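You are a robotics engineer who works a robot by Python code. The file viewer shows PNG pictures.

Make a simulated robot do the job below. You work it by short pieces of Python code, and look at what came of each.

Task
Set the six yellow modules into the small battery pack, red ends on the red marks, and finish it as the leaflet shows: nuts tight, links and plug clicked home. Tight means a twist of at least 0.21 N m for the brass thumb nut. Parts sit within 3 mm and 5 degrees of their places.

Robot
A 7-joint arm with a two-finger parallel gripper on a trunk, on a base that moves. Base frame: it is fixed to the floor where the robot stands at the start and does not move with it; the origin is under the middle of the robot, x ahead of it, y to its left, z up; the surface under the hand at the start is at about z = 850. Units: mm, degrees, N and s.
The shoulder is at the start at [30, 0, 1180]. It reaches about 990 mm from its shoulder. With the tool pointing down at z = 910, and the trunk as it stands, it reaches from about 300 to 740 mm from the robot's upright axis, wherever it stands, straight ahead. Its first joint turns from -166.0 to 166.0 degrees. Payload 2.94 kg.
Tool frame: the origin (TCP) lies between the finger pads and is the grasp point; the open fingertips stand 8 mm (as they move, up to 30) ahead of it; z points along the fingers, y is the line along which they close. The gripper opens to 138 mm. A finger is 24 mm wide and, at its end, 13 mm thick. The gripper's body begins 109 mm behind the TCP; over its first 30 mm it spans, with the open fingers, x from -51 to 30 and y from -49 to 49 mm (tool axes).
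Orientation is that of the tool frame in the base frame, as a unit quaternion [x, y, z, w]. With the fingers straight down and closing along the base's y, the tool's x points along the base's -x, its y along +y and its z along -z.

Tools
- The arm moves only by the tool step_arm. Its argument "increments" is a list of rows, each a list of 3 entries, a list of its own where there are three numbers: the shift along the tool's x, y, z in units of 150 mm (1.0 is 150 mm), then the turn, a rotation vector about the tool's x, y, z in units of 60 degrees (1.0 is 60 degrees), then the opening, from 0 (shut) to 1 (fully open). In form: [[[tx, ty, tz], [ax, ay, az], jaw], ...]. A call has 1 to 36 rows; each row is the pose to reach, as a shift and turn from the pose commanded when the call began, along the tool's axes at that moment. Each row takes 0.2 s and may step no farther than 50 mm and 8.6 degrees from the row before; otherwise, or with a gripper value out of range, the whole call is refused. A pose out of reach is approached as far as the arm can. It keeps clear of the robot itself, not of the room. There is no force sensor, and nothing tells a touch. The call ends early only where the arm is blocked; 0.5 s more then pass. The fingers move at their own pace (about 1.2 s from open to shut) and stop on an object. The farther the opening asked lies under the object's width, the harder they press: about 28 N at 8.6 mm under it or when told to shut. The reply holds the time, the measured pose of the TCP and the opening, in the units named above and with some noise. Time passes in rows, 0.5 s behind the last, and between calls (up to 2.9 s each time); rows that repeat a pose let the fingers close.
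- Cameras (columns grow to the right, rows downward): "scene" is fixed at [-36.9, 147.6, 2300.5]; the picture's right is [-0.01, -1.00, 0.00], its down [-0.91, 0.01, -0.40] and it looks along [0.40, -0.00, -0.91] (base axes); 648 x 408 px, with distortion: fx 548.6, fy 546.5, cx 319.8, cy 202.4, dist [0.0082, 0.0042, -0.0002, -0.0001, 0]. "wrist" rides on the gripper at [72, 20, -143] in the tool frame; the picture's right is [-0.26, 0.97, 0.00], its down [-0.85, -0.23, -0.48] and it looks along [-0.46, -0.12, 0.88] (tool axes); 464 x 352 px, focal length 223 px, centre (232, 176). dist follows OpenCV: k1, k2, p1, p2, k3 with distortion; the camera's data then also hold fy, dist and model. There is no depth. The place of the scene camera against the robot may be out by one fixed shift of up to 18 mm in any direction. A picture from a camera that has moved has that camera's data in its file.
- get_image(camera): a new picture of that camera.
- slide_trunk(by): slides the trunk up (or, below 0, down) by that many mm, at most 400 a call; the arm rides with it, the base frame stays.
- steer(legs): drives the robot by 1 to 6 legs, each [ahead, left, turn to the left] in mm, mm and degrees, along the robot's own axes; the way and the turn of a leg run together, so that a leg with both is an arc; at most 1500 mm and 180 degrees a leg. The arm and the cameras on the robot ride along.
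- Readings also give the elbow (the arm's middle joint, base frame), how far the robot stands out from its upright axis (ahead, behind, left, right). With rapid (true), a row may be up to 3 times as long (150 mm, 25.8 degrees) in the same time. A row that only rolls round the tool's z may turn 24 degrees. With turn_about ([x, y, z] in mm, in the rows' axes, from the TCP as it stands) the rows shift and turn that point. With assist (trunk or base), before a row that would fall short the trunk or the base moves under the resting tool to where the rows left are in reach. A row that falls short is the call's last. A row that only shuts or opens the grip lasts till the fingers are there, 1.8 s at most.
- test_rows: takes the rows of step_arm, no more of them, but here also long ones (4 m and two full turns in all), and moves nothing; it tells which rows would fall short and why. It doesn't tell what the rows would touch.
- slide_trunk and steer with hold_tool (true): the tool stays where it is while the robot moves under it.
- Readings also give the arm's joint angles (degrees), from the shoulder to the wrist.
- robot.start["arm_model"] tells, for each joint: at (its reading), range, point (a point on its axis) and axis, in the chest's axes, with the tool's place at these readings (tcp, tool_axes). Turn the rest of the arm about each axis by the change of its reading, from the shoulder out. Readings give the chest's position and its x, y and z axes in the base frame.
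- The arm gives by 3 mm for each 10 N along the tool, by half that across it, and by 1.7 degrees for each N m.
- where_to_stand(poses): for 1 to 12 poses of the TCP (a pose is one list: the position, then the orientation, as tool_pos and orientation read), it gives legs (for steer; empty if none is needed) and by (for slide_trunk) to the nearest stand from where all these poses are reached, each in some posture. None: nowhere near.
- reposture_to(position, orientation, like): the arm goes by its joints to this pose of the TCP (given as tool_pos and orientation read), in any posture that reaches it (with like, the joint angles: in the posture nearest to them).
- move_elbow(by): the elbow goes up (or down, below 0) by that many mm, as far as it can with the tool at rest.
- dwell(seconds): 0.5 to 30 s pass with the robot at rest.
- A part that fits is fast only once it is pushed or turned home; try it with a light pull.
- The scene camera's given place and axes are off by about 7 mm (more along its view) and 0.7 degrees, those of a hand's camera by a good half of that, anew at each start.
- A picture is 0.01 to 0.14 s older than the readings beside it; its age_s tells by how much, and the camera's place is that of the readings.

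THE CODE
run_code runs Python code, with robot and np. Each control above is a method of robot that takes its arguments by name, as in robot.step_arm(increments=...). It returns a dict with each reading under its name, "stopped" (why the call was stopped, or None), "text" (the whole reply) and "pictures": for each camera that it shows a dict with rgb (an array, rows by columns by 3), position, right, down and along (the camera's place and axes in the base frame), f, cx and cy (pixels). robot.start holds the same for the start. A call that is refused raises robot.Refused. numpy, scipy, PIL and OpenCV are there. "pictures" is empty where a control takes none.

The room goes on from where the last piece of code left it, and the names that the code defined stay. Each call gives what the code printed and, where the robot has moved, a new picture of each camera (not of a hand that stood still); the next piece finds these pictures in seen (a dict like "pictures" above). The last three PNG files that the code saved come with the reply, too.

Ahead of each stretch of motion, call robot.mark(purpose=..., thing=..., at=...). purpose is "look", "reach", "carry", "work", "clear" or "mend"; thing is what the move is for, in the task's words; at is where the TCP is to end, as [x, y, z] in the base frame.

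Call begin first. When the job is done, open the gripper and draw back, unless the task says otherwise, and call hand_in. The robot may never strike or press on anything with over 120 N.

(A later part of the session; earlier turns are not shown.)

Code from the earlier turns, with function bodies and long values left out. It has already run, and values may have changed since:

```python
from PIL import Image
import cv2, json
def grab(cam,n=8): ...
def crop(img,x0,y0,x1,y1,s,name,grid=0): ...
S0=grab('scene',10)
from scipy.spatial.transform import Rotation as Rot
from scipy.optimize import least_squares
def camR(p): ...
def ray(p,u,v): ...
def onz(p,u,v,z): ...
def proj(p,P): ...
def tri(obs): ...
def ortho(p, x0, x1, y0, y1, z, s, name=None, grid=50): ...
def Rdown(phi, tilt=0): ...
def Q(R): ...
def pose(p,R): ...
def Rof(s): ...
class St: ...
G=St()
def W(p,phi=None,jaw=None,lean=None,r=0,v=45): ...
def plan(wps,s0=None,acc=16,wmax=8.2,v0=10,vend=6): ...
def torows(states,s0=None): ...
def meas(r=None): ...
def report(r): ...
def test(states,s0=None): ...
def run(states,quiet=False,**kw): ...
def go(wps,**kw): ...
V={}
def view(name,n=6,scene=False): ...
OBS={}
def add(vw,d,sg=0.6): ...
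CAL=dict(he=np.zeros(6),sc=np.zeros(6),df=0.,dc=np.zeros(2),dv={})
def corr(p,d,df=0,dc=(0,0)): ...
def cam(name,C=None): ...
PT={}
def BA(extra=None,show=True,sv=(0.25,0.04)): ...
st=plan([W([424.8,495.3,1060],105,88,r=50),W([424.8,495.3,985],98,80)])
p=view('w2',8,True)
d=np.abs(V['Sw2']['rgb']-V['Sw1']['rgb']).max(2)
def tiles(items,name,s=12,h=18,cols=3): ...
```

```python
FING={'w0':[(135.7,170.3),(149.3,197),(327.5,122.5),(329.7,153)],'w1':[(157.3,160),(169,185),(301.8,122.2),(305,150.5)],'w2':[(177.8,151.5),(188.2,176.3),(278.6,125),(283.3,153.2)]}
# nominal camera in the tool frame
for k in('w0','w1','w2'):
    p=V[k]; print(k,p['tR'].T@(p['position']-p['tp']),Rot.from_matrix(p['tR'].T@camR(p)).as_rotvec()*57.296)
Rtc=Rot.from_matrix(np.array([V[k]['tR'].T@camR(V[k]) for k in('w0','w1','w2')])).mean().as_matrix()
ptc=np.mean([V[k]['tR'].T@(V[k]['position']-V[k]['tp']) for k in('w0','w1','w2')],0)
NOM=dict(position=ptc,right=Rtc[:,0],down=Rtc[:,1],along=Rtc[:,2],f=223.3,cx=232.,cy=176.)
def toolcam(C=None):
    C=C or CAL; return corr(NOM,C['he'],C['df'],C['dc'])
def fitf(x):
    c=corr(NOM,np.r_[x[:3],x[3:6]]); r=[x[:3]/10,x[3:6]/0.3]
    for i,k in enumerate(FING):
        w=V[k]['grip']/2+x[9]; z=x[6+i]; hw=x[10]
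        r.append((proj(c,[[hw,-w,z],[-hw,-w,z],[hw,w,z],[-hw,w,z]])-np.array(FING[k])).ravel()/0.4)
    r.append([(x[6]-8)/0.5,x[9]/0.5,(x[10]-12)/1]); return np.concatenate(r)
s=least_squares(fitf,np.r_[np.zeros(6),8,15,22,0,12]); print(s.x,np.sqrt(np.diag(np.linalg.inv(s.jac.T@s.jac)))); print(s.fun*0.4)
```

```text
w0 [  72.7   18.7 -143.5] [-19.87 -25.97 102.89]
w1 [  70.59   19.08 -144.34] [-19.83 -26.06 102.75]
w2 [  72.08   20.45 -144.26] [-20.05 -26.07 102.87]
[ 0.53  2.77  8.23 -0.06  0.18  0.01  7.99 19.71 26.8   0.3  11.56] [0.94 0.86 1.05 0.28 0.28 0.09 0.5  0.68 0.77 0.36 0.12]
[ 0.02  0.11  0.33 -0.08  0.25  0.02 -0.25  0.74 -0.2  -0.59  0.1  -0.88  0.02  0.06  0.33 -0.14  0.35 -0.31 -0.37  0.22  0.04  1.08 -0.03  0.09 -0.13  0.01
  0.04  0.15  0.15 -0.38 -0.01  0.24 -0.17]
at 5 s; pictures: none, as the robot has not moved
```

```python
print(G.last['pictures'].keys() if G.last['pictures'] else None)
if G.last['pictures']: print(G.last['pictures']['wrist']['position'],V['w2']['position'],seen['wrist']['position'],G.last['pictures']['wrist']['right'],V['w2']['right'])
NOM['position']=np.array([72.,20,-143.6])
def tipz(w): return 30-(70-np.sqrt(70**2-(w/2-18.3)**2))
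def fextra(P,C):
    c=toolcam(C); r=[]
    for k in FING:
        w=V[k]['grip']/2+0.3; z={'w0':8,'w1':19.7,'w2':26.8}.get(k,tipz(V[k]['grip'])); hw=11.6
        r.append((proj(c,[[hw,-w,z],[-hw,-w,z],[hw,w,z],[-hw,w,z]])-np.array(FING[k])).ravel()/0.8)
    return np.concatenate(r)
for k in('A2p',): del OBS[k]['S']
BA(fextra,sv=(0.5,0.06))
def patch(c,O,a,b,h,s):
    g=np.arange(-h,h+1e-6,1/s); A,B=np.meshgrid(g,g)
    uv=proj(c,O+A.ravel()[:,None]*a+B.ravel()[:,None]*b)
    H,Wd=c['rgb'].shape[:2]
    ok=(uv[:,0].min()>1)&(uv[:,0].max()<Wd-2)&(uv[:,1].min()>1)&(uv[:,1].max()<H-2)
    return cv2.remap(np.asarray(c['rgb']).astype('float32'),uv[:,0].reshape(A.shape).astype('float32'),uv[:,1].reshape(A.shape).astype('float32'),cv2.INTER_CUBIC),ok
def res_mm(c,O,a,b):
    u=proj(c,[O,O+a,O+b]); J=np.c_[u[1]-u[0],u[2]-u[0]]; return np.linalg.inv(J.T@J)  # covariance shape mm^2/px^2
def gblur(im,Cv,s):
    w,E=np.linalg.eigh(Cv); Cv=E@np.diag(np.maximum(w,1e-3))@E.T*s*s+np.eye(2)*0.05
    n=int(3*np.sqrt(np.linalg.eigvalsh(Cv).max()))+1; g=np.arange(-n,n+1); X,Y=np.meshgrid(g,g); I=np.linalg.inv(Cv)
    K=np.exp(-0.5*(I[0,0]*X*X+2*I[0,1]*X*Y+I[1,1]*Y*Y)); return cv2.filter2D(im,-1,(K/K.sum()).astype('float32'))
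def match(c0,c1,O,a,b,h=14,m=5,s=2):
    p0,ok0=patch(c0,O,a,b,h+4,s); p1,ok1=patch(c1,O,a,b,h+m+4,s)
    if not(ok0 and ok1): return None
    C0=res_mm(c0,O,a,b)*0.5; C1=res_mm(c1,O,a,b)*0.5
    p0=gblur(p0,C1-C0,s)[4*s:-4*s,4*s:-4*s]; p1=gblur(p1,C0-C1,s)[4*s:-4*s,4*s:-4*s]
    if p0.std((0,1)).mean()<8: return None
    M=cv2.matchTemplate(p1,p0,cv2.TM_CCOEFF_NORMED); j,i=np.unravel_index(M.argmax(),M.shape)
    if i in(0,M.shape[1]-1) or j in(0,M.shape[0]-1): return None
    Z=M[j-1:j+2,i-1:i+2].astype(float); gx=(Z[1,2]-Z[1,0])/2; gy=(Z[2,1]-Z[0,1])/2
    Hh=np.array([[Z[1,2]+Z[1,0]-2*Z[1,1],(Z[2,2]+Z[0,0]-Z[0,2]-Z[2,0])/4],[0,Z[2,1]+Z[0,1]-2*Z[1,1]]]); Hh[1,0]=Hh[0,1]
    ev=np.linalg.eigvalsh(-Hh)
    if ev[0]<0.15*ev[1]: return None
    d=(np.array([i,j])-np.linalg.solve(Hh,[gx,gy]))/s-m
    return O+d[0]*a+d[1]*b,M.max()
# leaflet plane
la=PT['lBR']-PT['lBL']; la[2]=0; la/=np.linalg.norm(la); lu=np.array([-la[1],la[0],0])
def onplane(c,u,v,O,n):
    o,d=ray(c,u,v); return o+d*((O-o)@n)/(d@n)
for tl in(45,50,55,60):
    lb=lu*np.cos(np.radians(tl))+np.array([0,0,np.sin(np.radians(tl))]); n=np.cross(la,lb)
    q=[onplane(cam('S'),*uv,PT['lBL'],n)-PT['lBL'] for uv in[(80.7,142),(251.7,114.8)]]; print(tl,[(x@la,x@lb) for x in q],np.linalg.norm(PT['lBR']-PT['lBL']))
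```

```text
None
he [-0.07  2.91  7.86 -0.17  0.21  0.11] +- [0.68 0.6  0.61 0.19 0.2  0.14]
sc [ 3.99 -0.25  6.66  0.11  0.93  0.17] +- [6.98 7.59 5.18 0.3  0.27 0.17] df 0.06 [ 0.02 -0.12]
S rms 0.38 [('A2m', np.float64(1.4))] 
w0 rms 0.31 [] [ 0.    0.37 -0.12 -0.04  0.01 -0.03]
w1 rms 0.31 [] [ 0.24 -0.13 -0.09  0.02  0.02  0.04]
w2 rms 0.35 [] [-0.27  0.08  0.37  0.01 -0.03  0.  ]
45 [(np.float64(-21.702318520533275), np.float64(277.8225824804854)), (np.float64(424.2849453680254), np.float64(276.29468546670074))] 422.2533794722748
50 [(np.float64(-14.181635062935227), np.float64(283.90082303436884)), (np.float64(424.2731524518623), np.float64(282.3657260189039))] 422.2533794722748
55 [(np.float64(-6.26289952049654), np.float64(292.52707826144274)), (np.float64(424.26073299616826), np.float64(290.9737979323079))] 422.2533794722748
60 [(np.float64(2.21870642280834), np.float64(304.08073297215975)), (np.float64(424.2474280598688), np.float64(302.49779784110245))] 422.2533794722748
at 5 s; pictures: none, as the robot has not moved
```

```python
tl=58.5; lb=lu*np.cos(np.radians(tl))+np.array([0,0,np.sin(np.radians(tl))]); ln=np.cross(la,lb); LO=PT['lBL'].copy()
V['S']=V['Sw2']
def autofeat(name,O,a,b,views,h=14,m=4,thr=0.9,ref=None):
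    cs={v:cam(v) for v in views}
    cs={v:c for v,c in cs.items() if (O-c['position'])@c['along']>20 and patch(c,O,a,b,h+m+4,0.3)[1]}
    order=sorted(cs,key=lambda v:np.trace(res_mm(cs[v],O,a,b)))
    best=None
    for r0 in ([ref] if ref else order):
        o={r0:(*proj(cs[r0],O)[0],0.25)}
        for v in order:
            if v==r0: continue
            q=match(cs[r0],cs[v],O,a,b,h,m)
            if q and q[1]>thr: o[v]=(*proj(cs[v],q[0])[0],0.25)
        if len(o)>=2 and (best is None or len(o)>len(best)): best=o
    if best: OBS[name]=best; PT[name]=np.array(O,float)
    return best
n=0
for i,A in enumerate(np.arange(15,420,26)):
    for j,B in enumerate(np.arange(15,260,26)):
        o=autofeat('L%d_%d'%(i,j),LO+A*la+B*lb,la,lb,['w0','w1','w2','S'],h=14,thr=0.92)
        if o: n+=1
print(n)
ex=np.array([1.,0,0]);ey=np.array([0,1.,0])
for k in['mNL','mNR','mFL','mMR','mFR','nut1','nut2','gFL','gNL']:
    old=OBS[k]; o=autofeat(k,PT[k].copy(),ex,ey,list(old),h=14 if k[0]!='g' else 10,thr=0.85)
    if o:
        for v in old:
            if v not in o: OBS[k][v]=old[v]
    print(k,o and list(o))
import time; t0=time.time(); BA(fextra,sv=(0.5,0.06)); print(time.time()-t0)
for k in PT:
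    if k[0]!='L': print(k,PT[k])
```

```text
57
mNL ['w0', 'w1']
mNR ['w0', 'S']
mFL ['w0', 'w1', 'S']
mMR None
mFR ['S', 'w1']
nut1 ['w2', 'w1', 'w0', 'S']
nut2 ['w1', 'w0', 'S']
gFL ['w1', 'w2', 'w0', 'S']
gNL ['w0', 'w1', 'w2', 'S']
he [-0.1   2.69  7.92 -0.23  0.22  0.08] +- [0.47 0.41 0.59 0.13 0.14 0.13]
sc [-0.34  5.65 10.28  0.35  1.06  0.1 ] +- [4.56 5.53 3.51 0.21 0.18 0.14] df -0.04 [ 0.01 -0.17]
S rms 0.25 [('A2m', np.float64(1.7))] 
w0 rms 0.13 [] [ 0.03  0.36 -0.25 -0.05  0.03 -0.05]
w1 rms 0.11 [] [ 0.26 -0.12 -0.06  0.03  0.01  0.07]
w2 rms 0.12 [] [-0.23  0.08  0.46  0.   -0.03 -0.01]
1.2014753818511963
mNL [343.26 102.71 858.74]
mNR [378.29 -46.9  857.91]
mFL [488.82 136.23 858.46]
mMR [431.64  48.74 860.31]
nut1 [347.42 368.77 862.44]
nut2 [436.91 607.82 864.88]
nut3 [800.9   55.92 851.73]
cNL [220.52 222.54 853.45]
cNR [ 302.06 -130.9   852.98]
cFL [524.99 292.9  854.27]
lBL [505.79 675.34 855.25]
lBR [584.82 262.24 851.91]
barL [832.83 238.94 857.32]
Am [422.59 540.95 923.94]
postB [314.7  227.22 933.82]
mFR [523.21 -12.78 858.71]
Ap [436.24 446.21 920.13]
A2p [373.12 508.55 933.52]
A2m [357.13 603.79 926.57]
Bp [263.42 488.38 921.96]
gFL [488.55 294.74 854.17]
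gNL [272.95 244.33 854.43]
at 5 s; pictures: none, as the robot has not moved
```

```python
from scipy.ndimage import map_coordinates, gaussian_filter1d
del OBS['A2m'],OBS['A2p']
def samp(img,uv):
    return np.stack([map_coordinates(img[...,k],[uv[...,1],uv[...,0]],order=3 if False else 1,mode='nearest') for k in range(3)],-1)
def up(c):
    if 'up' not in c or c['up'][0] is not c['rgb']:
        c['up']=(c['rgb'],cv2.resize(np.asarray(c['rgb']).astype('float32'),None,fx=4,fy=4,interpolation=cv2.INTER_CUBIC))
    return c['up'][1]
def gripmask(c,uv):
    # True where the gripper hides the picture
    if 'grip' not in c: return np.zeros(len(uv),bool)
    bad=uv[:,1]>np.interp(uv[:,0],[0,90,100,330,464],[338,325,311,275,268])
    tc=toolcam(); w=c['grip']/2; z=tipz(c['grip'])
    for sg in(-1,1):
        B=[[x,sg*y,zz] for x in(-13.5,13.5) for y,zz in[(w-1,z+1),(w+14,z+1),(w+14,z-25),(w+24,z-30),(w+26,z-80),(w-1,z-80)]]
        B2=[[x,sg*y,zz] for x in(-14,14) for y,zz in[(w+26,z-60),(w-1,z-60),(10,-112),(55,-112)]]
        for b in(B,B2):
            hull=cv2.convexHull(proj(tc,b).astype('float32'))
            bad|=np.array([cv2.pointPolygonTest(hull,(float(a),float(bb)),False)>=0 for a,bb in uv])
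    return bad
def efit(model,x0,cams,prior=None,R=(3,1.5,1.2),step=2.0,show=True,gmin=6,free=None,mask=True):
    # model(x,i)-> list of (P0,P1,dc): dc = colour on the left (seen from above, going P0->P1) minus colour on the right, or None
    x=np.array(x0,float); free=np.arange(len(x)) if free is None else np.array(free)
    for Rr in R:
        D=[]
        for i,c in enumerate(cams):
            U=up(c); H,Wd=c['rgb'].shape[:2]; S_=model(x,i); rec=[]
            for j,(P0,P1,dc) in enumerate(S_):
                if min((P0-c['position'])@c['along'],(P1-c['position'])@c['along'])<10: continue
                a,b=proj(c,[P0,P1]); L=np.linalg.norm(b-a)
                if L<0.3: continue
                n=max(1,min(40,int(L/step))); t=(np.arange(n)+.5)/n
                uv=proj(c,P0+(P1-P0)*t[:,None]); d=(b-a)/L; nn=np.array([d[1],-d[0]])
                ok=(uv[:,0]>2)&(uv[:,0]<Wd-3)&(uv[:,1]>2)&(uv[:,1]<H-3)
                if mask: ok&=~gripmask(c,uv)
                g=np.arange(-Rr-.5,Rr+.51,.125)
                pr=np.mean([samp(U,((uv+d*o)[:,None,:]+g[None,:,None]*nn+.5)*4-.5) for o in(-.5,0,.5)],0)
                gr=gaussian_filter1d(pr,2.5,axis=1,order=1,mode='nearest')*8
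                sc=np.linalg.norm(gr,axis=2) if dc is None else gr@(np.array(dc,float)/np.linalg.norm(dc))
                for k in range(n):
                    if not ok[k]: continue
                    m=sc[k,4:-4].argmax()+4
                    if m in(4,len(g)-5) or sc[k,m]<gmin: continue
                    y0,y1,y2=sc[k,m-1:m+2]; o=g[m]+.125*(y0-y2)/(2*(y0-2*y1+y2))
                    rec.append((j,t[k],*(uv[k]+o*nn),*nn))
            D.append(np.array(rec).reshape(-1,6))
        def f(z,det=False):
            y=x.copy(); y[free]=z; r=[]
            for i,c in enumerate(cams):
                d=D[i]
                if len(d)==0: r.append(np.zeros(0)); continue
                S_=model(y,i); A=np.array([s[0] for s in S_]); B=np.array([s[1] for s in S_]); j=d[:,0].astype(int)
                r.append(((proj(c,A[j]+(B[j]-A[j])*d[:,1:2])-d[:,2:4])*d[:,4:6]).sum(1))
            if det: return r
            e=np.concatenate(r)/0.3; e=np.sign(e)*np.sqrt(np.log1p(e*e))
            return np.r_[e,prior(y) if prior else []]
        s=least_squares(f,x[free],x_scale=1.0); x[free]=s.x
    if show:
        r=f(s.x,True); print('efit',x,'sd',np.sqrt(np.diag(np.linalg.pinv(s.jac.T@s.jac))),'n',[len(a) for a in r],'mad',[round(float(np.median(np.abs(a))),2) if len(a) else None for a in r])
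    G.D=D; return x
def overlay(c,segs,name=None,box=None,s=6,pts=None,col=(0,255,0),dots=None):
    if box is None:
        uv=proj(c,[q for sg in segs for q in sg[:2]]); H,Wd=c['rgb'].shape[:2]
        box=[max(0,int(uv[:,0].min())-10),max(0,int(uv[:,1].min())-10),min(Wd,int(uv[:,0].max())+10),min(H,int(uv[:,1].max())+10)]
    x0,y0,x1,y1=box
    a=np.ascontiguousarray(np.clip(cv2.resize(np.asarray(c['rgb']).astype('float32')[y0:y1,x0:x1],None,fx=s,fy=s,interpolation=cv2.INTER_CUBIC),0,255).astype('uint8'))
    T=lambda q:tuple(int(round(z*16)) for z in np.clip((np.array(q)-[x0,y0]+.5)*s-.5,-1e5,1e5))
    for sg in segs:
        if min((np.array(sg[0])-c['position'])@c['along'],(np.array(sg[1])-c['position'])@c['along'])<10: continue
        u=proj(c,[sg[0],sg[1]]); cv2.line(a,T(u[0]),T(u[1]),col,1,cv2.LINE_AA,4)
    if pts is not None:
        for u in proj(c,pts): cv2.circle(a,T(u),40,(0,255,255),1,cv2.LINE_AA,4)
    if dots is not None:
        for u in dots: cv2.circle(a,T(u),16,(255,0,255),-1,cv2.LINE_AA,4)
    if name: Image.fromarray(a).save(name)
    return a
def frame(x,y,z,yaw,rx=0,ry=0):
    R=Rot.from_euler('z',yaw,degrees=True).as_matrix()@Rot.from_rotvec(np.radians([rx,ry,0])).as_matrix(); O=np.array([x,y,z])
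    return lambda *p:O+R@np.array(list(p)+[0]*(3-len(p)),float)
def rect(F,x0,x1,y0,y1,z,dc,ins=0.0,which=(0,1,2,3)):
    c=[(x0,y0),(x1,y0),(x1,y1),(x0,y1)]; out=[]
    for i in which:
        a=F(*c[i],z); b=F(*c[(i+1)%4],z); d=(b-a)/np.linalg.norm(b-a); out.append((a+d*ins,b-d*ins,dc))
    return out
def circ(F,x,y,z,r,dc,n=16):
    t=np.linspace(0,2*np.pi,n+1); r=r/np.cos(np.pi/n)**0.67
    return [(F(x+r*np.cos(t[i]),y+r*np.sin(t[i]),z),F(x+r*np.cos(t[i+1]),y+r*np.sin(t[i+1]),z),dc) for i in range(n)]
YEL=np.array([220,170,35.]);RED=np.array([190,45,45.]);BLK=np.array([45,42,42.])
def modsegs(F,d):
    # local +x toward the black end
    a,b,hw=d[:3]
    return rect(F,-b,-a,-hw,hw,0,RED-YEL,2)+rect(F,a,b,-hw,hw,0,BLK-YEL,2)
def mm(x,i):
    z=x[9]; d=x[10:]
    A0=modsegs(frame(x[0],x[1],z,x[2]),d); A2=modsegs(frame(x[3],x[4],z,x[5]),d); B=modsegs(frame(x[6],x[7],z,x[8]),d)
    return [A0,A0+B,A2+B,A0+B][i]
V['S0']=S0
cs=[cam('w0'),cam('w1'),cam('w2'),cam('S0')]
x=efit(mm,[429.4,493.5,98,363,555,98,252,535,103,915,35,63,24],cs,R=(4,3,2,1.2,1.2))
overlay(cs[2],mm(x,2),'a.png',s=5,dots=G.D[2][:,2:4]); overlay(cs[1],mm(x,1),'b.png',s=6,dots=G.D[1][:,2:4])
```

```text
efit [429.48 493.7   97.44 362.9  557.08  98.67 253.14 535.5  102.64 911.29  34.34  62.85  23.79] sd [0.1  0.07 0.1  0.06 0.03 0.05 0.1  0.04 0.05 0.13 0.03 0.05 0.04] n [51, 118, 220, 96] mad [0.33, 0.14, 0.06, 0.17]
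at 5 s; pictures: a.png, b.png
```

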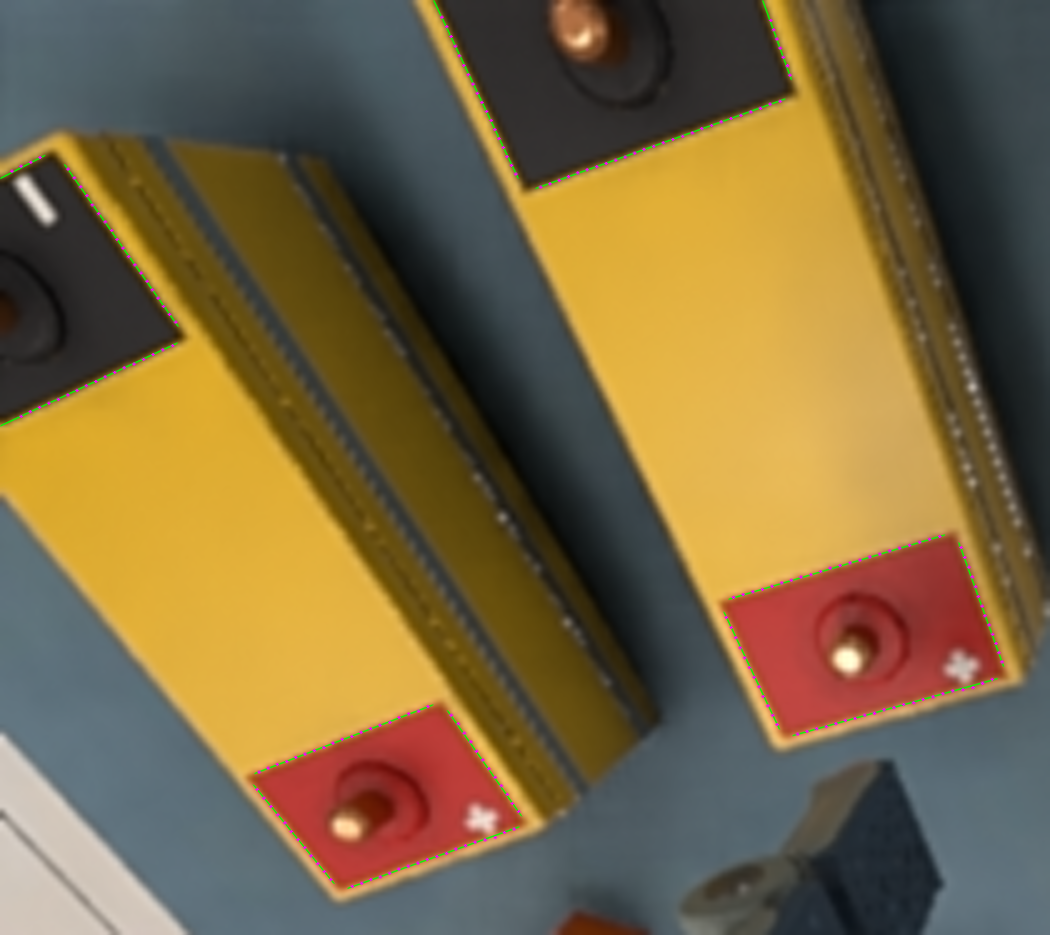

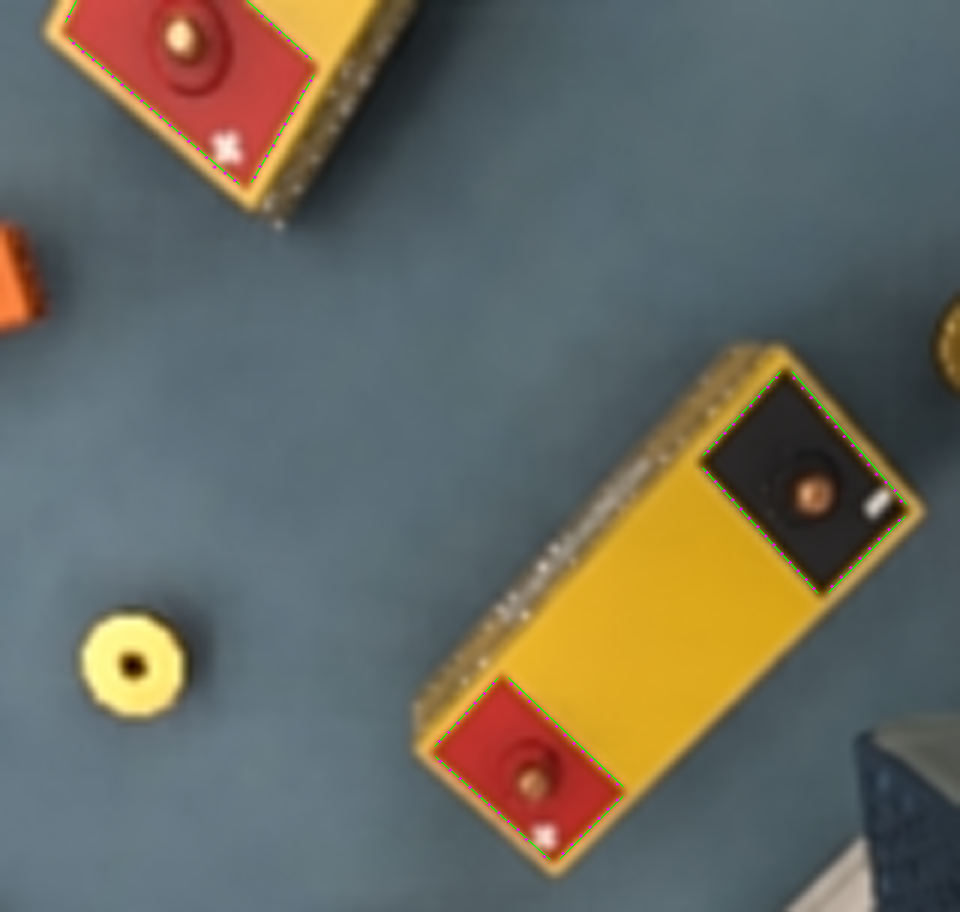

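```python
MD=x[10:].copy(); ZM=x[9]
view('w2b',4,True)
for v in('w2','w2b','Sw2','Sw2b'):
    efit(lambda y,i:modsegs(frame(y[0],y[1],ZM,y[2]),MD),x[3:6],[cam(v)],R=(3,1.5,1.2))
def orthoF(c,F,x0,x1,y0,y1,z,s,name=None,grid=20,gam=1.0):
    xs=np.arange(x1,x0,-1/s); ys=np.arange(y1,y0,-1/s); X,Y=np.meshgrid(xs,ys,indexing='ij')
    O=F(0,0,z); a=F(1,0,z)-O; b=F(0,1,z)-O
    uv=proj(c,O+X.ravel()[:,None]*a+Y.ravel()[:,None]*b)
    im=cv2.remap(np.asarray(c['rgb']).astype('float32'),uv[:,0].reshape(X.shape).astype('float32'),uv[:,1].reshape(X.shape).astype('float32'),cv2.INTER_CUBIC)
    im=np.ascontiguousarray((255*(np.clip(im,0,255)/255)**gam).astype('uint8'))
    if grid:
        for xx in np.arange(np.ceil(x0/grid)*grid,x1,grid):
            r=int(round((x1-xx)*s)); cv2.line(im,(0,r),(10,r),(0,255,255),1); cv2.putText(im,'%d'%xx,(12,r+4),0,.4,(0,255,255),1)
            for y in np.arange(np.ceil(y0/grid)*grid,y1,grid): cv2.circle(im,(int(round((y1-y)*s)),r),1,(0,255,255),-1)
        for y in np.arange(np.ceil(y0/grid)*grid,y1,grid):
            cc=int(round((y1-y)*s)); cv2.line(im,(cc,0),(cc,10),(0,255,255),1); cv2.putText(im,'%d'%y,(cc-12,22),0,.4,(0,255,255),1)
    if name: Image.fromarray(im).save(name)
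    return im
PK=[421.5,85,0,13.0]
F=frame(*PK)
orthoF(cam('w0'),F,-190,190,-210,210,858,3.2,'a.png'); orthoF(cam('Sw2'),F,-190,190,-210,210,858,3.2,'b.png'); orthoF(cam('w1'),F,-190,190,-210,210,858,3.2,'c.png')
```

```text
efit [362.9  557.08  98.67] sd [0.04 0.03 0.05] n [119] mad [0.06]
efit [363.16 557.3   98.69] sd [0.04 0.03 0.05] n [119] mad [0.07]
efit [366.3  553.45  98.74] sd [0.25 0.16 0.28] n [47] mad [0.12]
efit [366.3  553.45  98.74] sd [0.26 0.16 0.28] n [47] mad [0.12]
at 5 s; pictures: a.png, b.png, c.png
```

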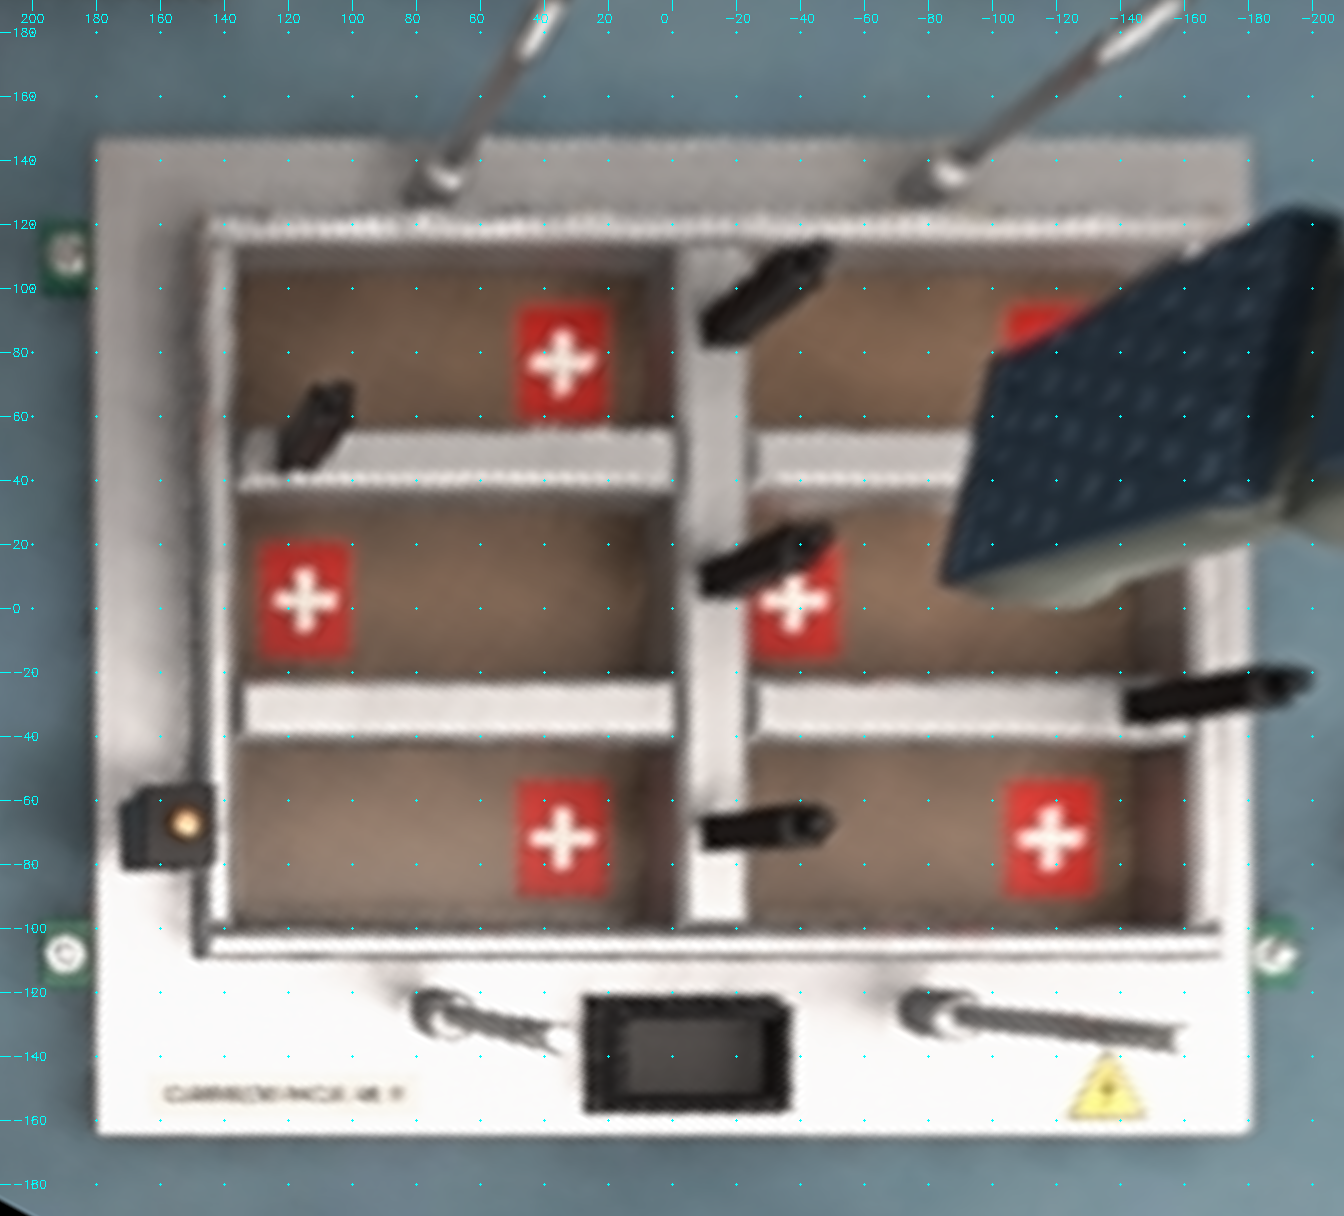

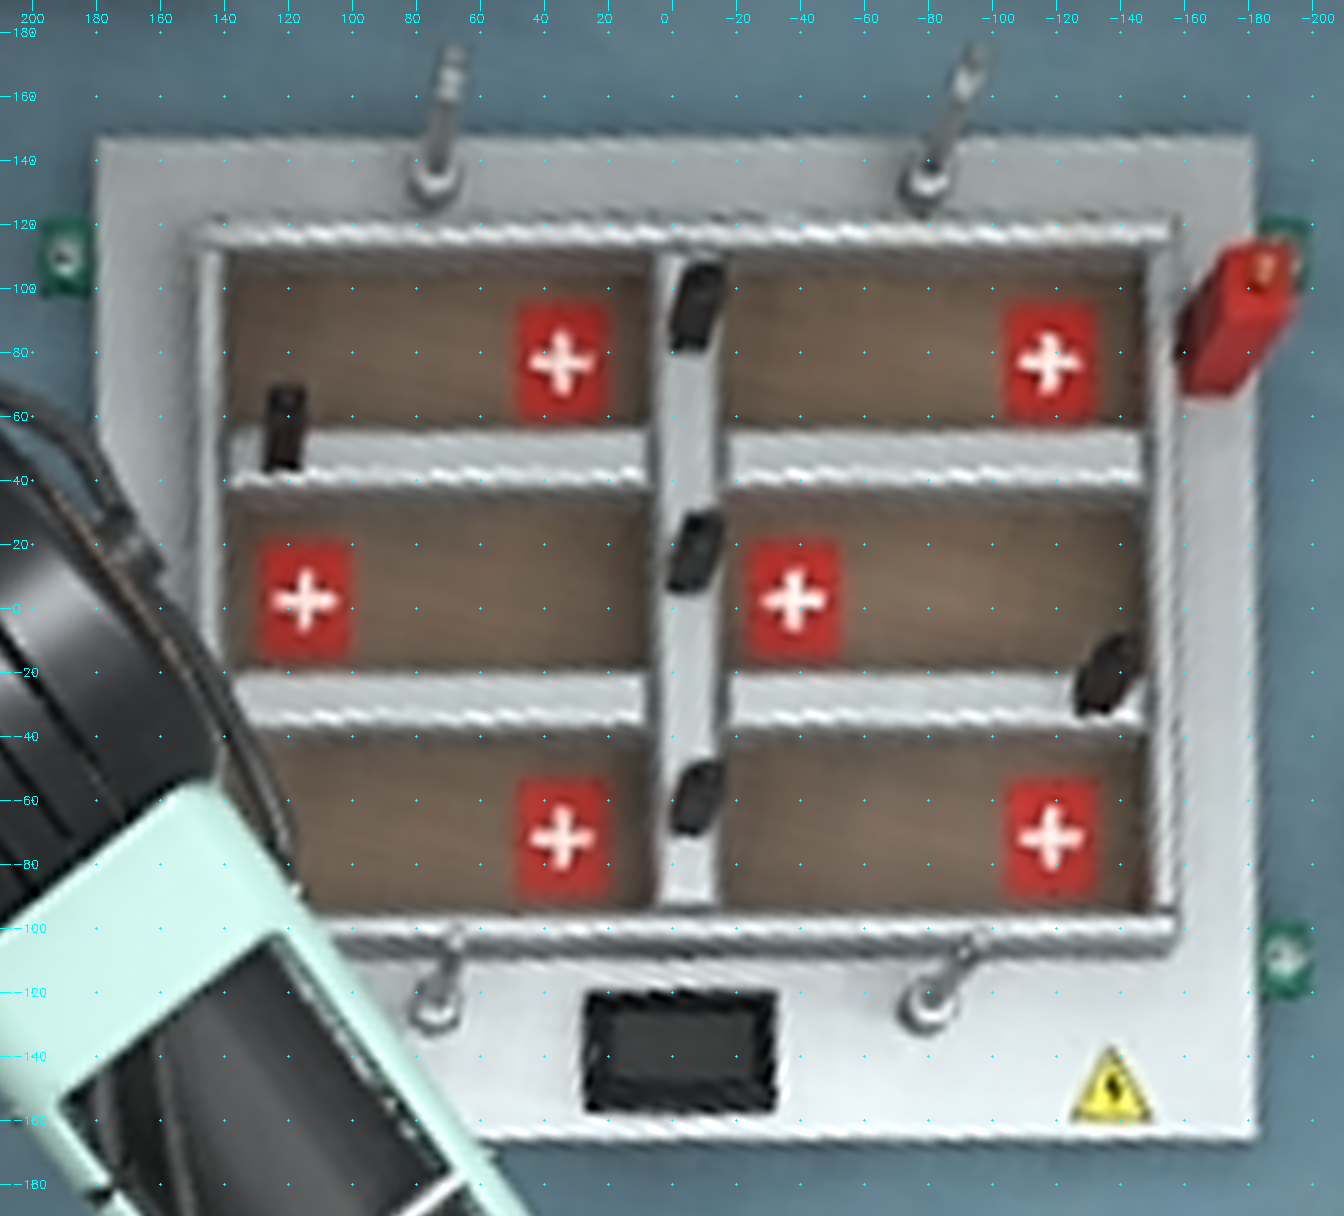

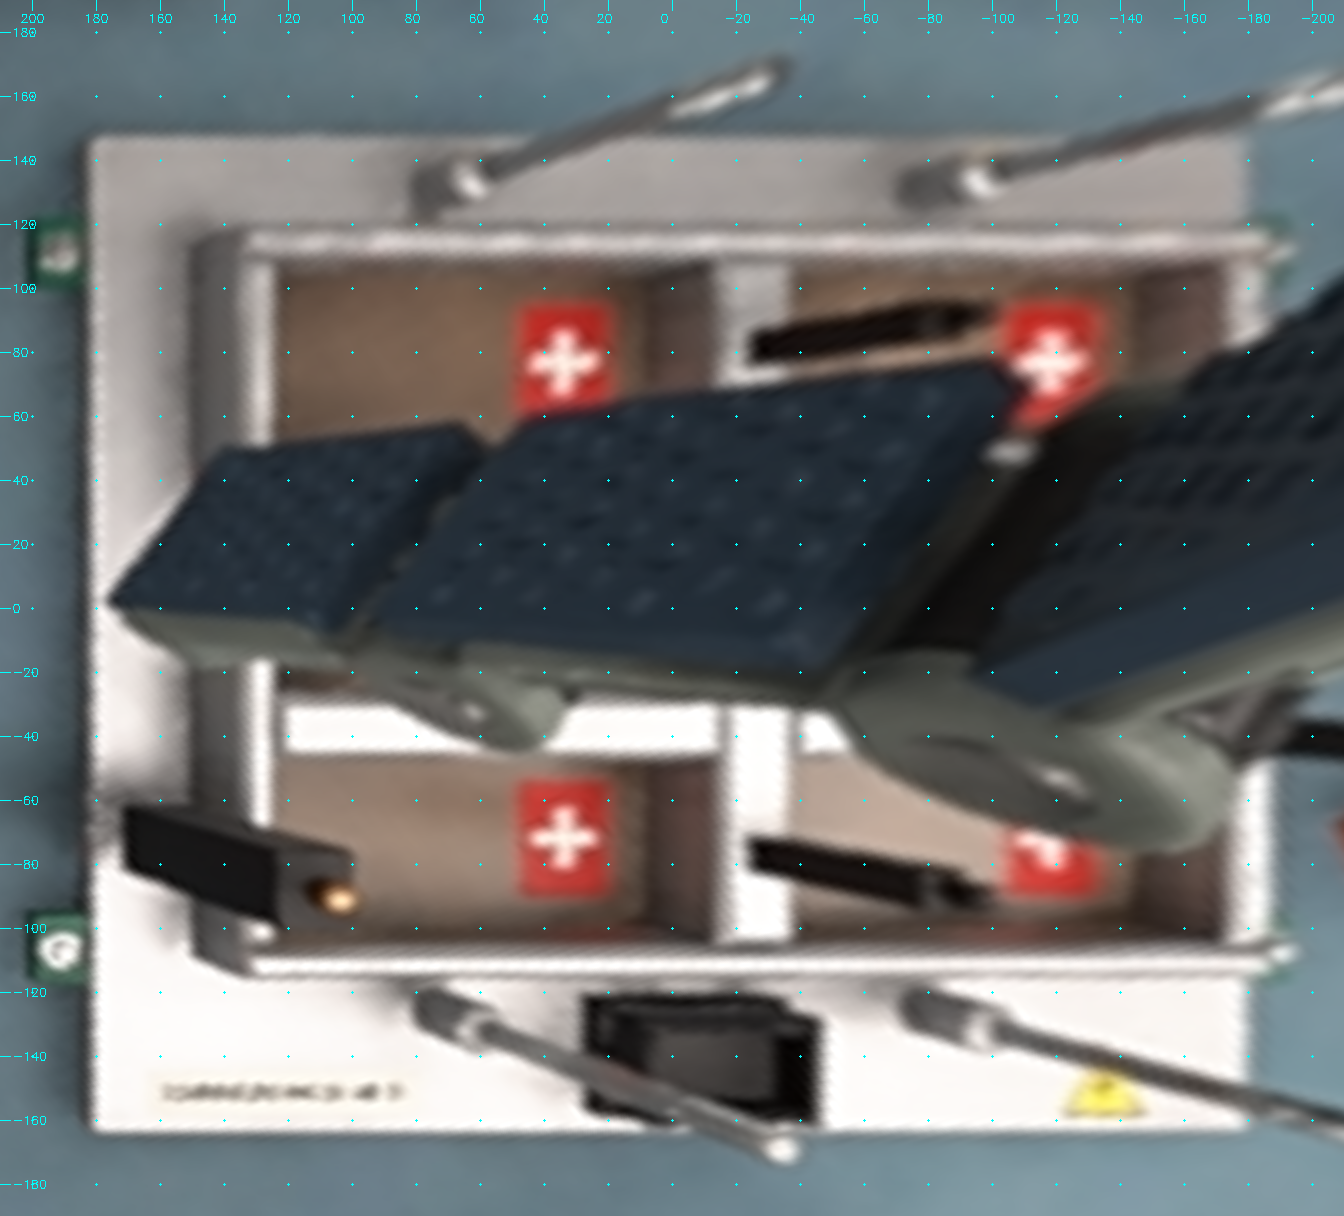

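```python
print(V['w2']['age_s'],V['Sw2']['age_s'],V['w2b']['age_s'],V['Sw2b']['age_s'])
r=robot.dwell(seconds=1.0); G.last=r; report(r)
view('w2c',4,True); print(V['w2c']['position'],V['w2']['position'],V['w2c']['right'],V['w2']['right'])
for v in('w2c','Sw2c'):
    xa=efit(lambda y,i:modsegs(frame(y[0],y[1],ZM,y[2]),MD),x[3:6],[cam(v)],R=(8,5,3,1.5,1.2))
    efit(lambda y,i:modsegs(frame(y[0],y[1],ZM,y[2]),MD),x[6:9],[cam(v)],R=(3,1.5,1.2))
```

```text
0.032 0.051 0.032 0.051
t 6.2 cmd [424.8 495.3 985.   98.    0.    0.   80. ] | err [ 0.2  0.9 -1.1] rot [0.06 0.25 0.19] grip 80.1 J [-56.1, 51.9, -9.0, 63.8, 7.9, 65.0, 129.0] chest [-0.2, 0.8, 1179.7] 
[ 435.6  570.2 1128.2] [ 435.6  570.3 1128.2] [ 0.99 -0.12 -0.  ] [ 0.99 -0.12 -0.  ]
efit [359.97 560.3   98.68] sd [0.04 0.03 0.05] n [116] mad [0.07]
efit [253.35 535.59 102.67] sd [0.05 0.04 0.06] n [101] mad [0.06]
efit [359.4  560.54  98.94] sd [0.25 0.16 0.28] n [47] mad [0.12]
efit [252.5  535.76 102.63] sd [0.18 0.15 0.21] n [52] mad [0.1]
at 6 s; pictures: scene, wrist
```

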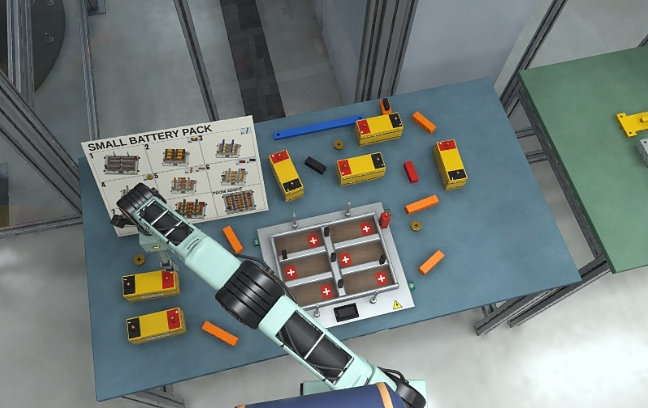

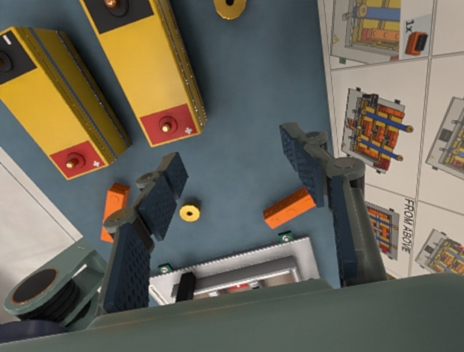

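```python
def toolside(vw,xp,name,s=7,y0=-100,y1=100,z0=-75,z1=45):
    c=toolcam(); ys=np.arange(y0,y1,1/s); zs=np.arange(z0,z1,1/s); Z,Y=np.meshgrid(zs,ys,indexing='ij')
    uv=proj(c,np.c_[np.full(Y.size,xp),Y.ravel(),Z.ravel()])
    im=cv2.remap(V[vw]['rgb'].astype('float32'),uv[:,0].reshape(Y.shape).astype('float32'),uv[:,1].reshape(Y.shape).astype('float32'),cv2.INTER_CUBIC)
    im=np.ascontiguousarray((255*(np.clip(im,0,255)/255)**0.7).astype('uint8'))
    for z in range(int(np.ceil(z0/10))*10,z1,10):
        cv2.putText(im,str(z),(3,int((z-z0)*s)+4),0,.4,(0,255,255),1)
        for y in range(int(np.ceil(y0/10))*10,y1,10): cv2.circle(im,(int((y-y0)*s),int((z-z0)*s)),1,(0,255,255),-1)
    for y in range(int(np.ceil(y0/10))*10,y1,10): cv2.putText(im,str(y),(int((y-y0)*s)-10,12),0,.4,(0,255,255),1)
    Image.fromarray(im).save(name)
toolside('w2',12,'a.png')
BRN=np.array([125,100,80.]); WHT=np.array([230,230,230.])
def marks(F,d,z,sel=None):
    pu,pv,off,hu,hv=d; out=[]
    for i,iu in enumerate((-1,0,1)):
        for j,iv in enumerate((1,-1)):
            if sel is not None and (iu,iv) not in sel: continue
            cu=iu*pu; cv_=iv*pv/2+(off if iu==0 else -off)
            out+=rect(F,cu-hu,cu+hu,cv_-hv,cv_+hv,z,np.array([70,-60,-40.]),3)
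    return out
def pm(x,i): return marks(frame(x[0],x[1],0,x[2]),x[4:9],x[3])
cs=[cam('w0'),cam('w1'),cam('Sw2')]
xp=efit(pm,[424.5,84,13,858,74.4,152.3,40.2,18.5,14.5],cs,R=(2,1.2,1.2),step=1.5)
overlay(cs[0],pm(xp,0),'b.png',s=7,dots=G.D[0][:,2:4])
# studs and posts
add('w0',dict(sNRt=(63.3,131),sNLt=(134.5,85),sFLt=(221.3,208),sFRt=(158.8,235)),0.7)
add('w1',dict(sNRt=(18.8,241.8),sNLt=(39.8,188.2),sFLt=(176.4,253.2),sFRt=(142.7,292)),0.7)
for k in('sNRt','sNLt','sFLt','sFRt'):
    X,e=tri([(cam(v),o[0],o[1]) for v,o in OBS[k].items()]); del OBS[k]
    print(k,X,e,Rot.from_euler('z',-xp[2],degrees=True).apply(X-[xp[0],xp[1],0]))
```

```text
efit [424.09  83.92  13.   858.17  74.06 152.56  40.25  18.18  14.23] sd [0.11 0.1  0.04 0.24 0.11 0.13 0.07 0.08 0.06] n [150, 42, 136] mad [0.12, 0.19, 0.11]
sNRt [315.57 -13.25 958.06] [0.5, 0.5] [-127.6   -70.26  958.06]
sNLt [282.26 128.34 956.27] [0.2, 0.2] [-128.21   75.19  956.27]
sFLt [531.42 187.18 954.34] [0.4, 0.4] [127.8   76.48 954.34]
sFRt [566.41  38.59 952.73] [0.6, 0.6] [128.48 -76.17 952.73]
at 6 s; pictures: a.png, b.png
```

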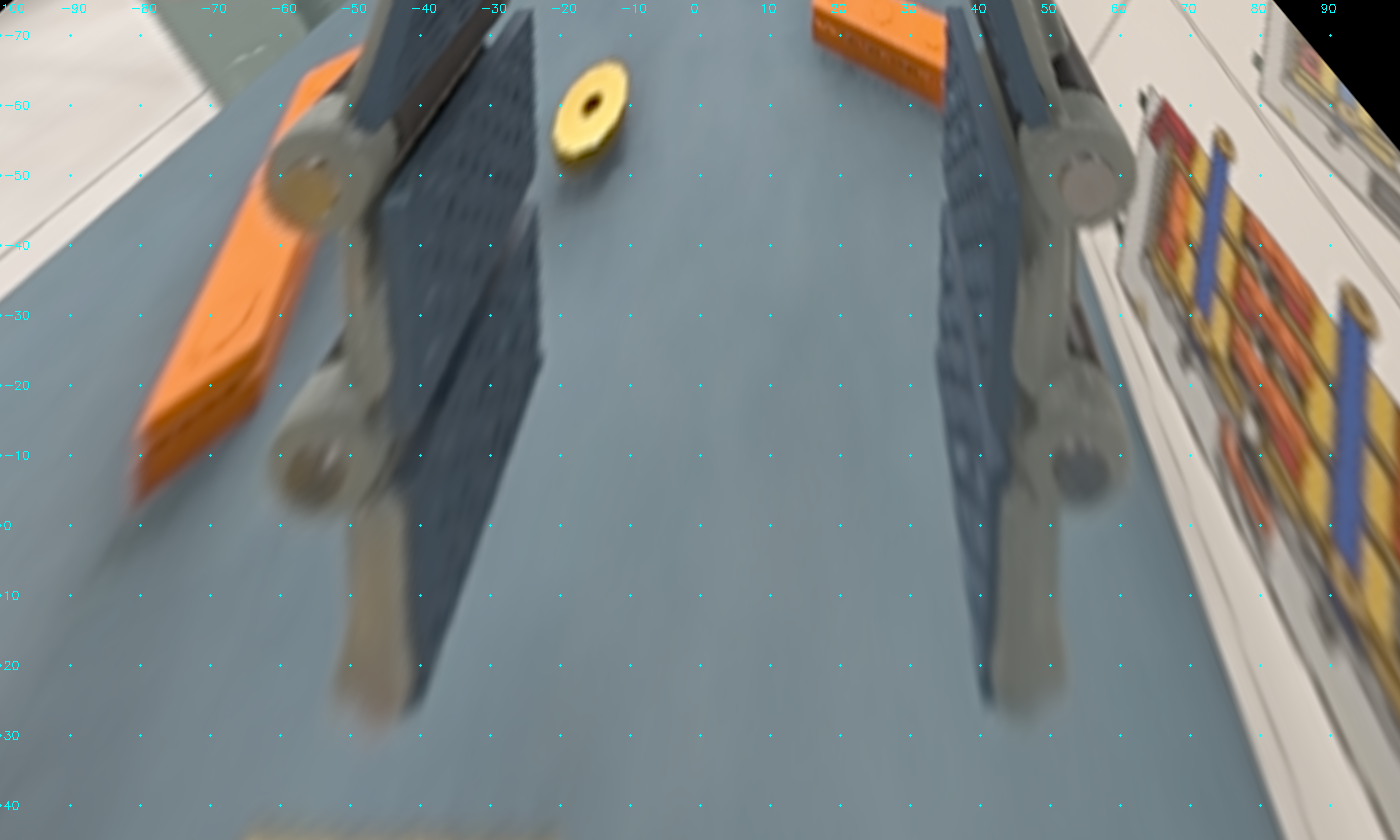

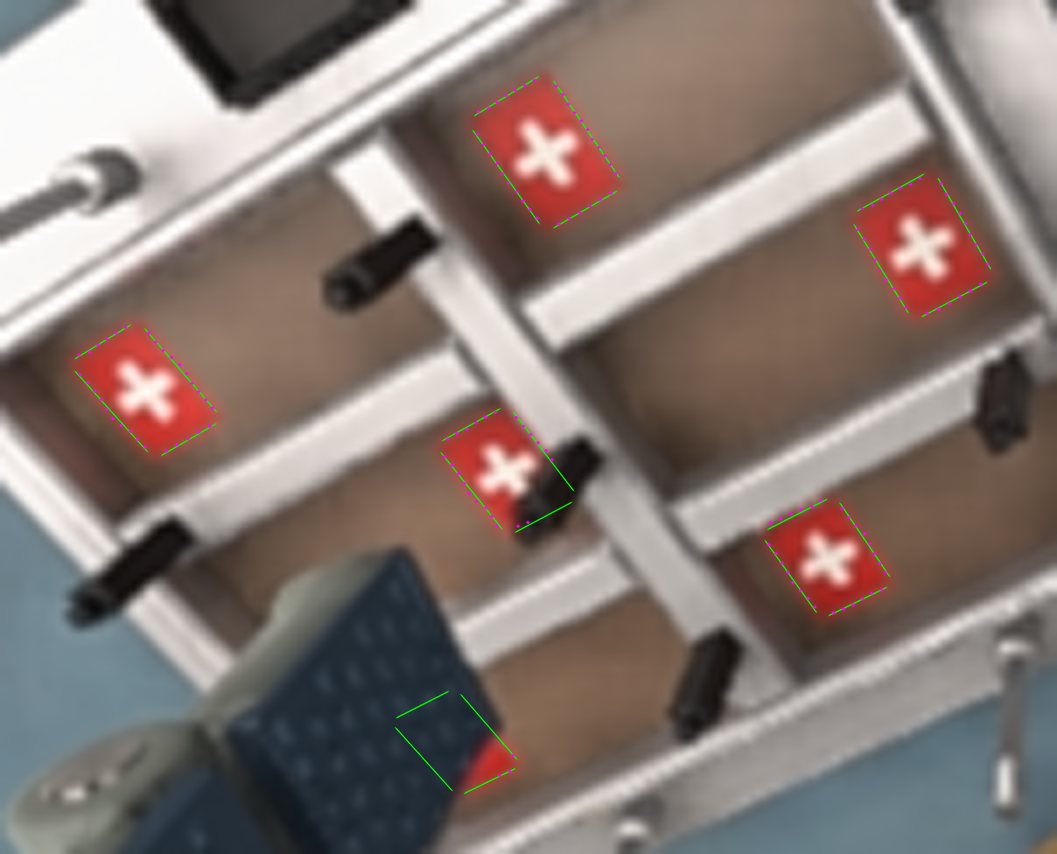

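```python
PK=xp[:3].copy(); PD=xp[4:9].copy(); ZF=xp[3]
def pk(u,v,z=0): return frame(PK[0],PK[1],0,PK[2])(u,v,z)
def topk(P): return Rot.from_euler('z',-PK[2],degrees=True).apply(np.array(P,float)-[PK[0],PK[1],0])
def dirv(a): return np.array([np.cos(np.radians(a)),np.sin(np.radians(a)),0])
def grip(w,n=1,quiet=False):
    s=G.cmd.copy(); s[6]=w; return run([s]*n,quiet=quiet)
def withgrip(st,w):
    s=st[-1].copy(); s[6]=w; return np.vstack([st,s])
A=np.array([359.9,560.3,ZM]); g=A+18*dirv(98.7)+[0,0,5.5]
robot.mark(purpose='reach',thing='yellow module',at=g.tolist())
st=plan([W(g+[0,0,58],98.7,76,r=22),W(g,v=20)]); print(st); test(st)
run(withgrip(st,38))
p=view('a0',4)
def inhand(vw,x0,show=True,flip=False):
    # module pose in a frame under the tool: x toward camera side, z up
    c=toolcam(); c['rgb']=V[vw]['rgb']; c['grip']=V[vw]['grip']; D=np.diag([1,-1,-1.])
    for k in('position','right','down','along'): c[k]=D@c[k]
    def md(y,i): return modsegs(frame(y[0],y[1],y[2],y[3]+(180 if flip else 0),y[4],y[5]),MD)
    y=efit(md,x0,[c],R=(5,3,1.5,1.2),mask=False,show=show); overlay(c,md(y,0),'a.png',s=4,dots=G.D[0][:,2:4],box=[100,0,380,300]); return y
y=inhand('a0',[-18,0,-5.5,0,0,0])
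```

```text
[[415.43 506.78 983.58  98.1    0.     0.    79.45]
 [398.33 527.71 981.    98.27   0.     0.    78.43]
 [374.72 556.61 977.44  98.52   0.     0.    77.04]
 [358.57 576.39 964.73  98.69   0.     0.    76.08]
 [357.18 578.09 945.68  98.7    0.     0.    76.  ]
 [357.18 578.09 928.17  98.7    0.     0.    76.  ]
 [357.18 578.09 916.79  98.7    0.     0.    76.  ]]
7 rows: every row is in reach
t 8.6 cmd [357.18 578.09 916.79  98.7    0.     0.    38.  ] | err [-1.18  0.21 -0.79] rot [-0.01  0.16 -0.1 ] grip 54.1 J [-64.1, 63.2, -8.4, 53.3, 8.5, 64.1, 138.0] chest [-0.3, 0.8, 1179.7] 
efit [-18.9    0.04  -3.71  -0.09  -0.27  -0.53] sd [0.05 0.04 0.12 0.04 0.24 0.09] n [171] mad [0.1]
at 9 s; pictures: scene, wrist, a.png
```

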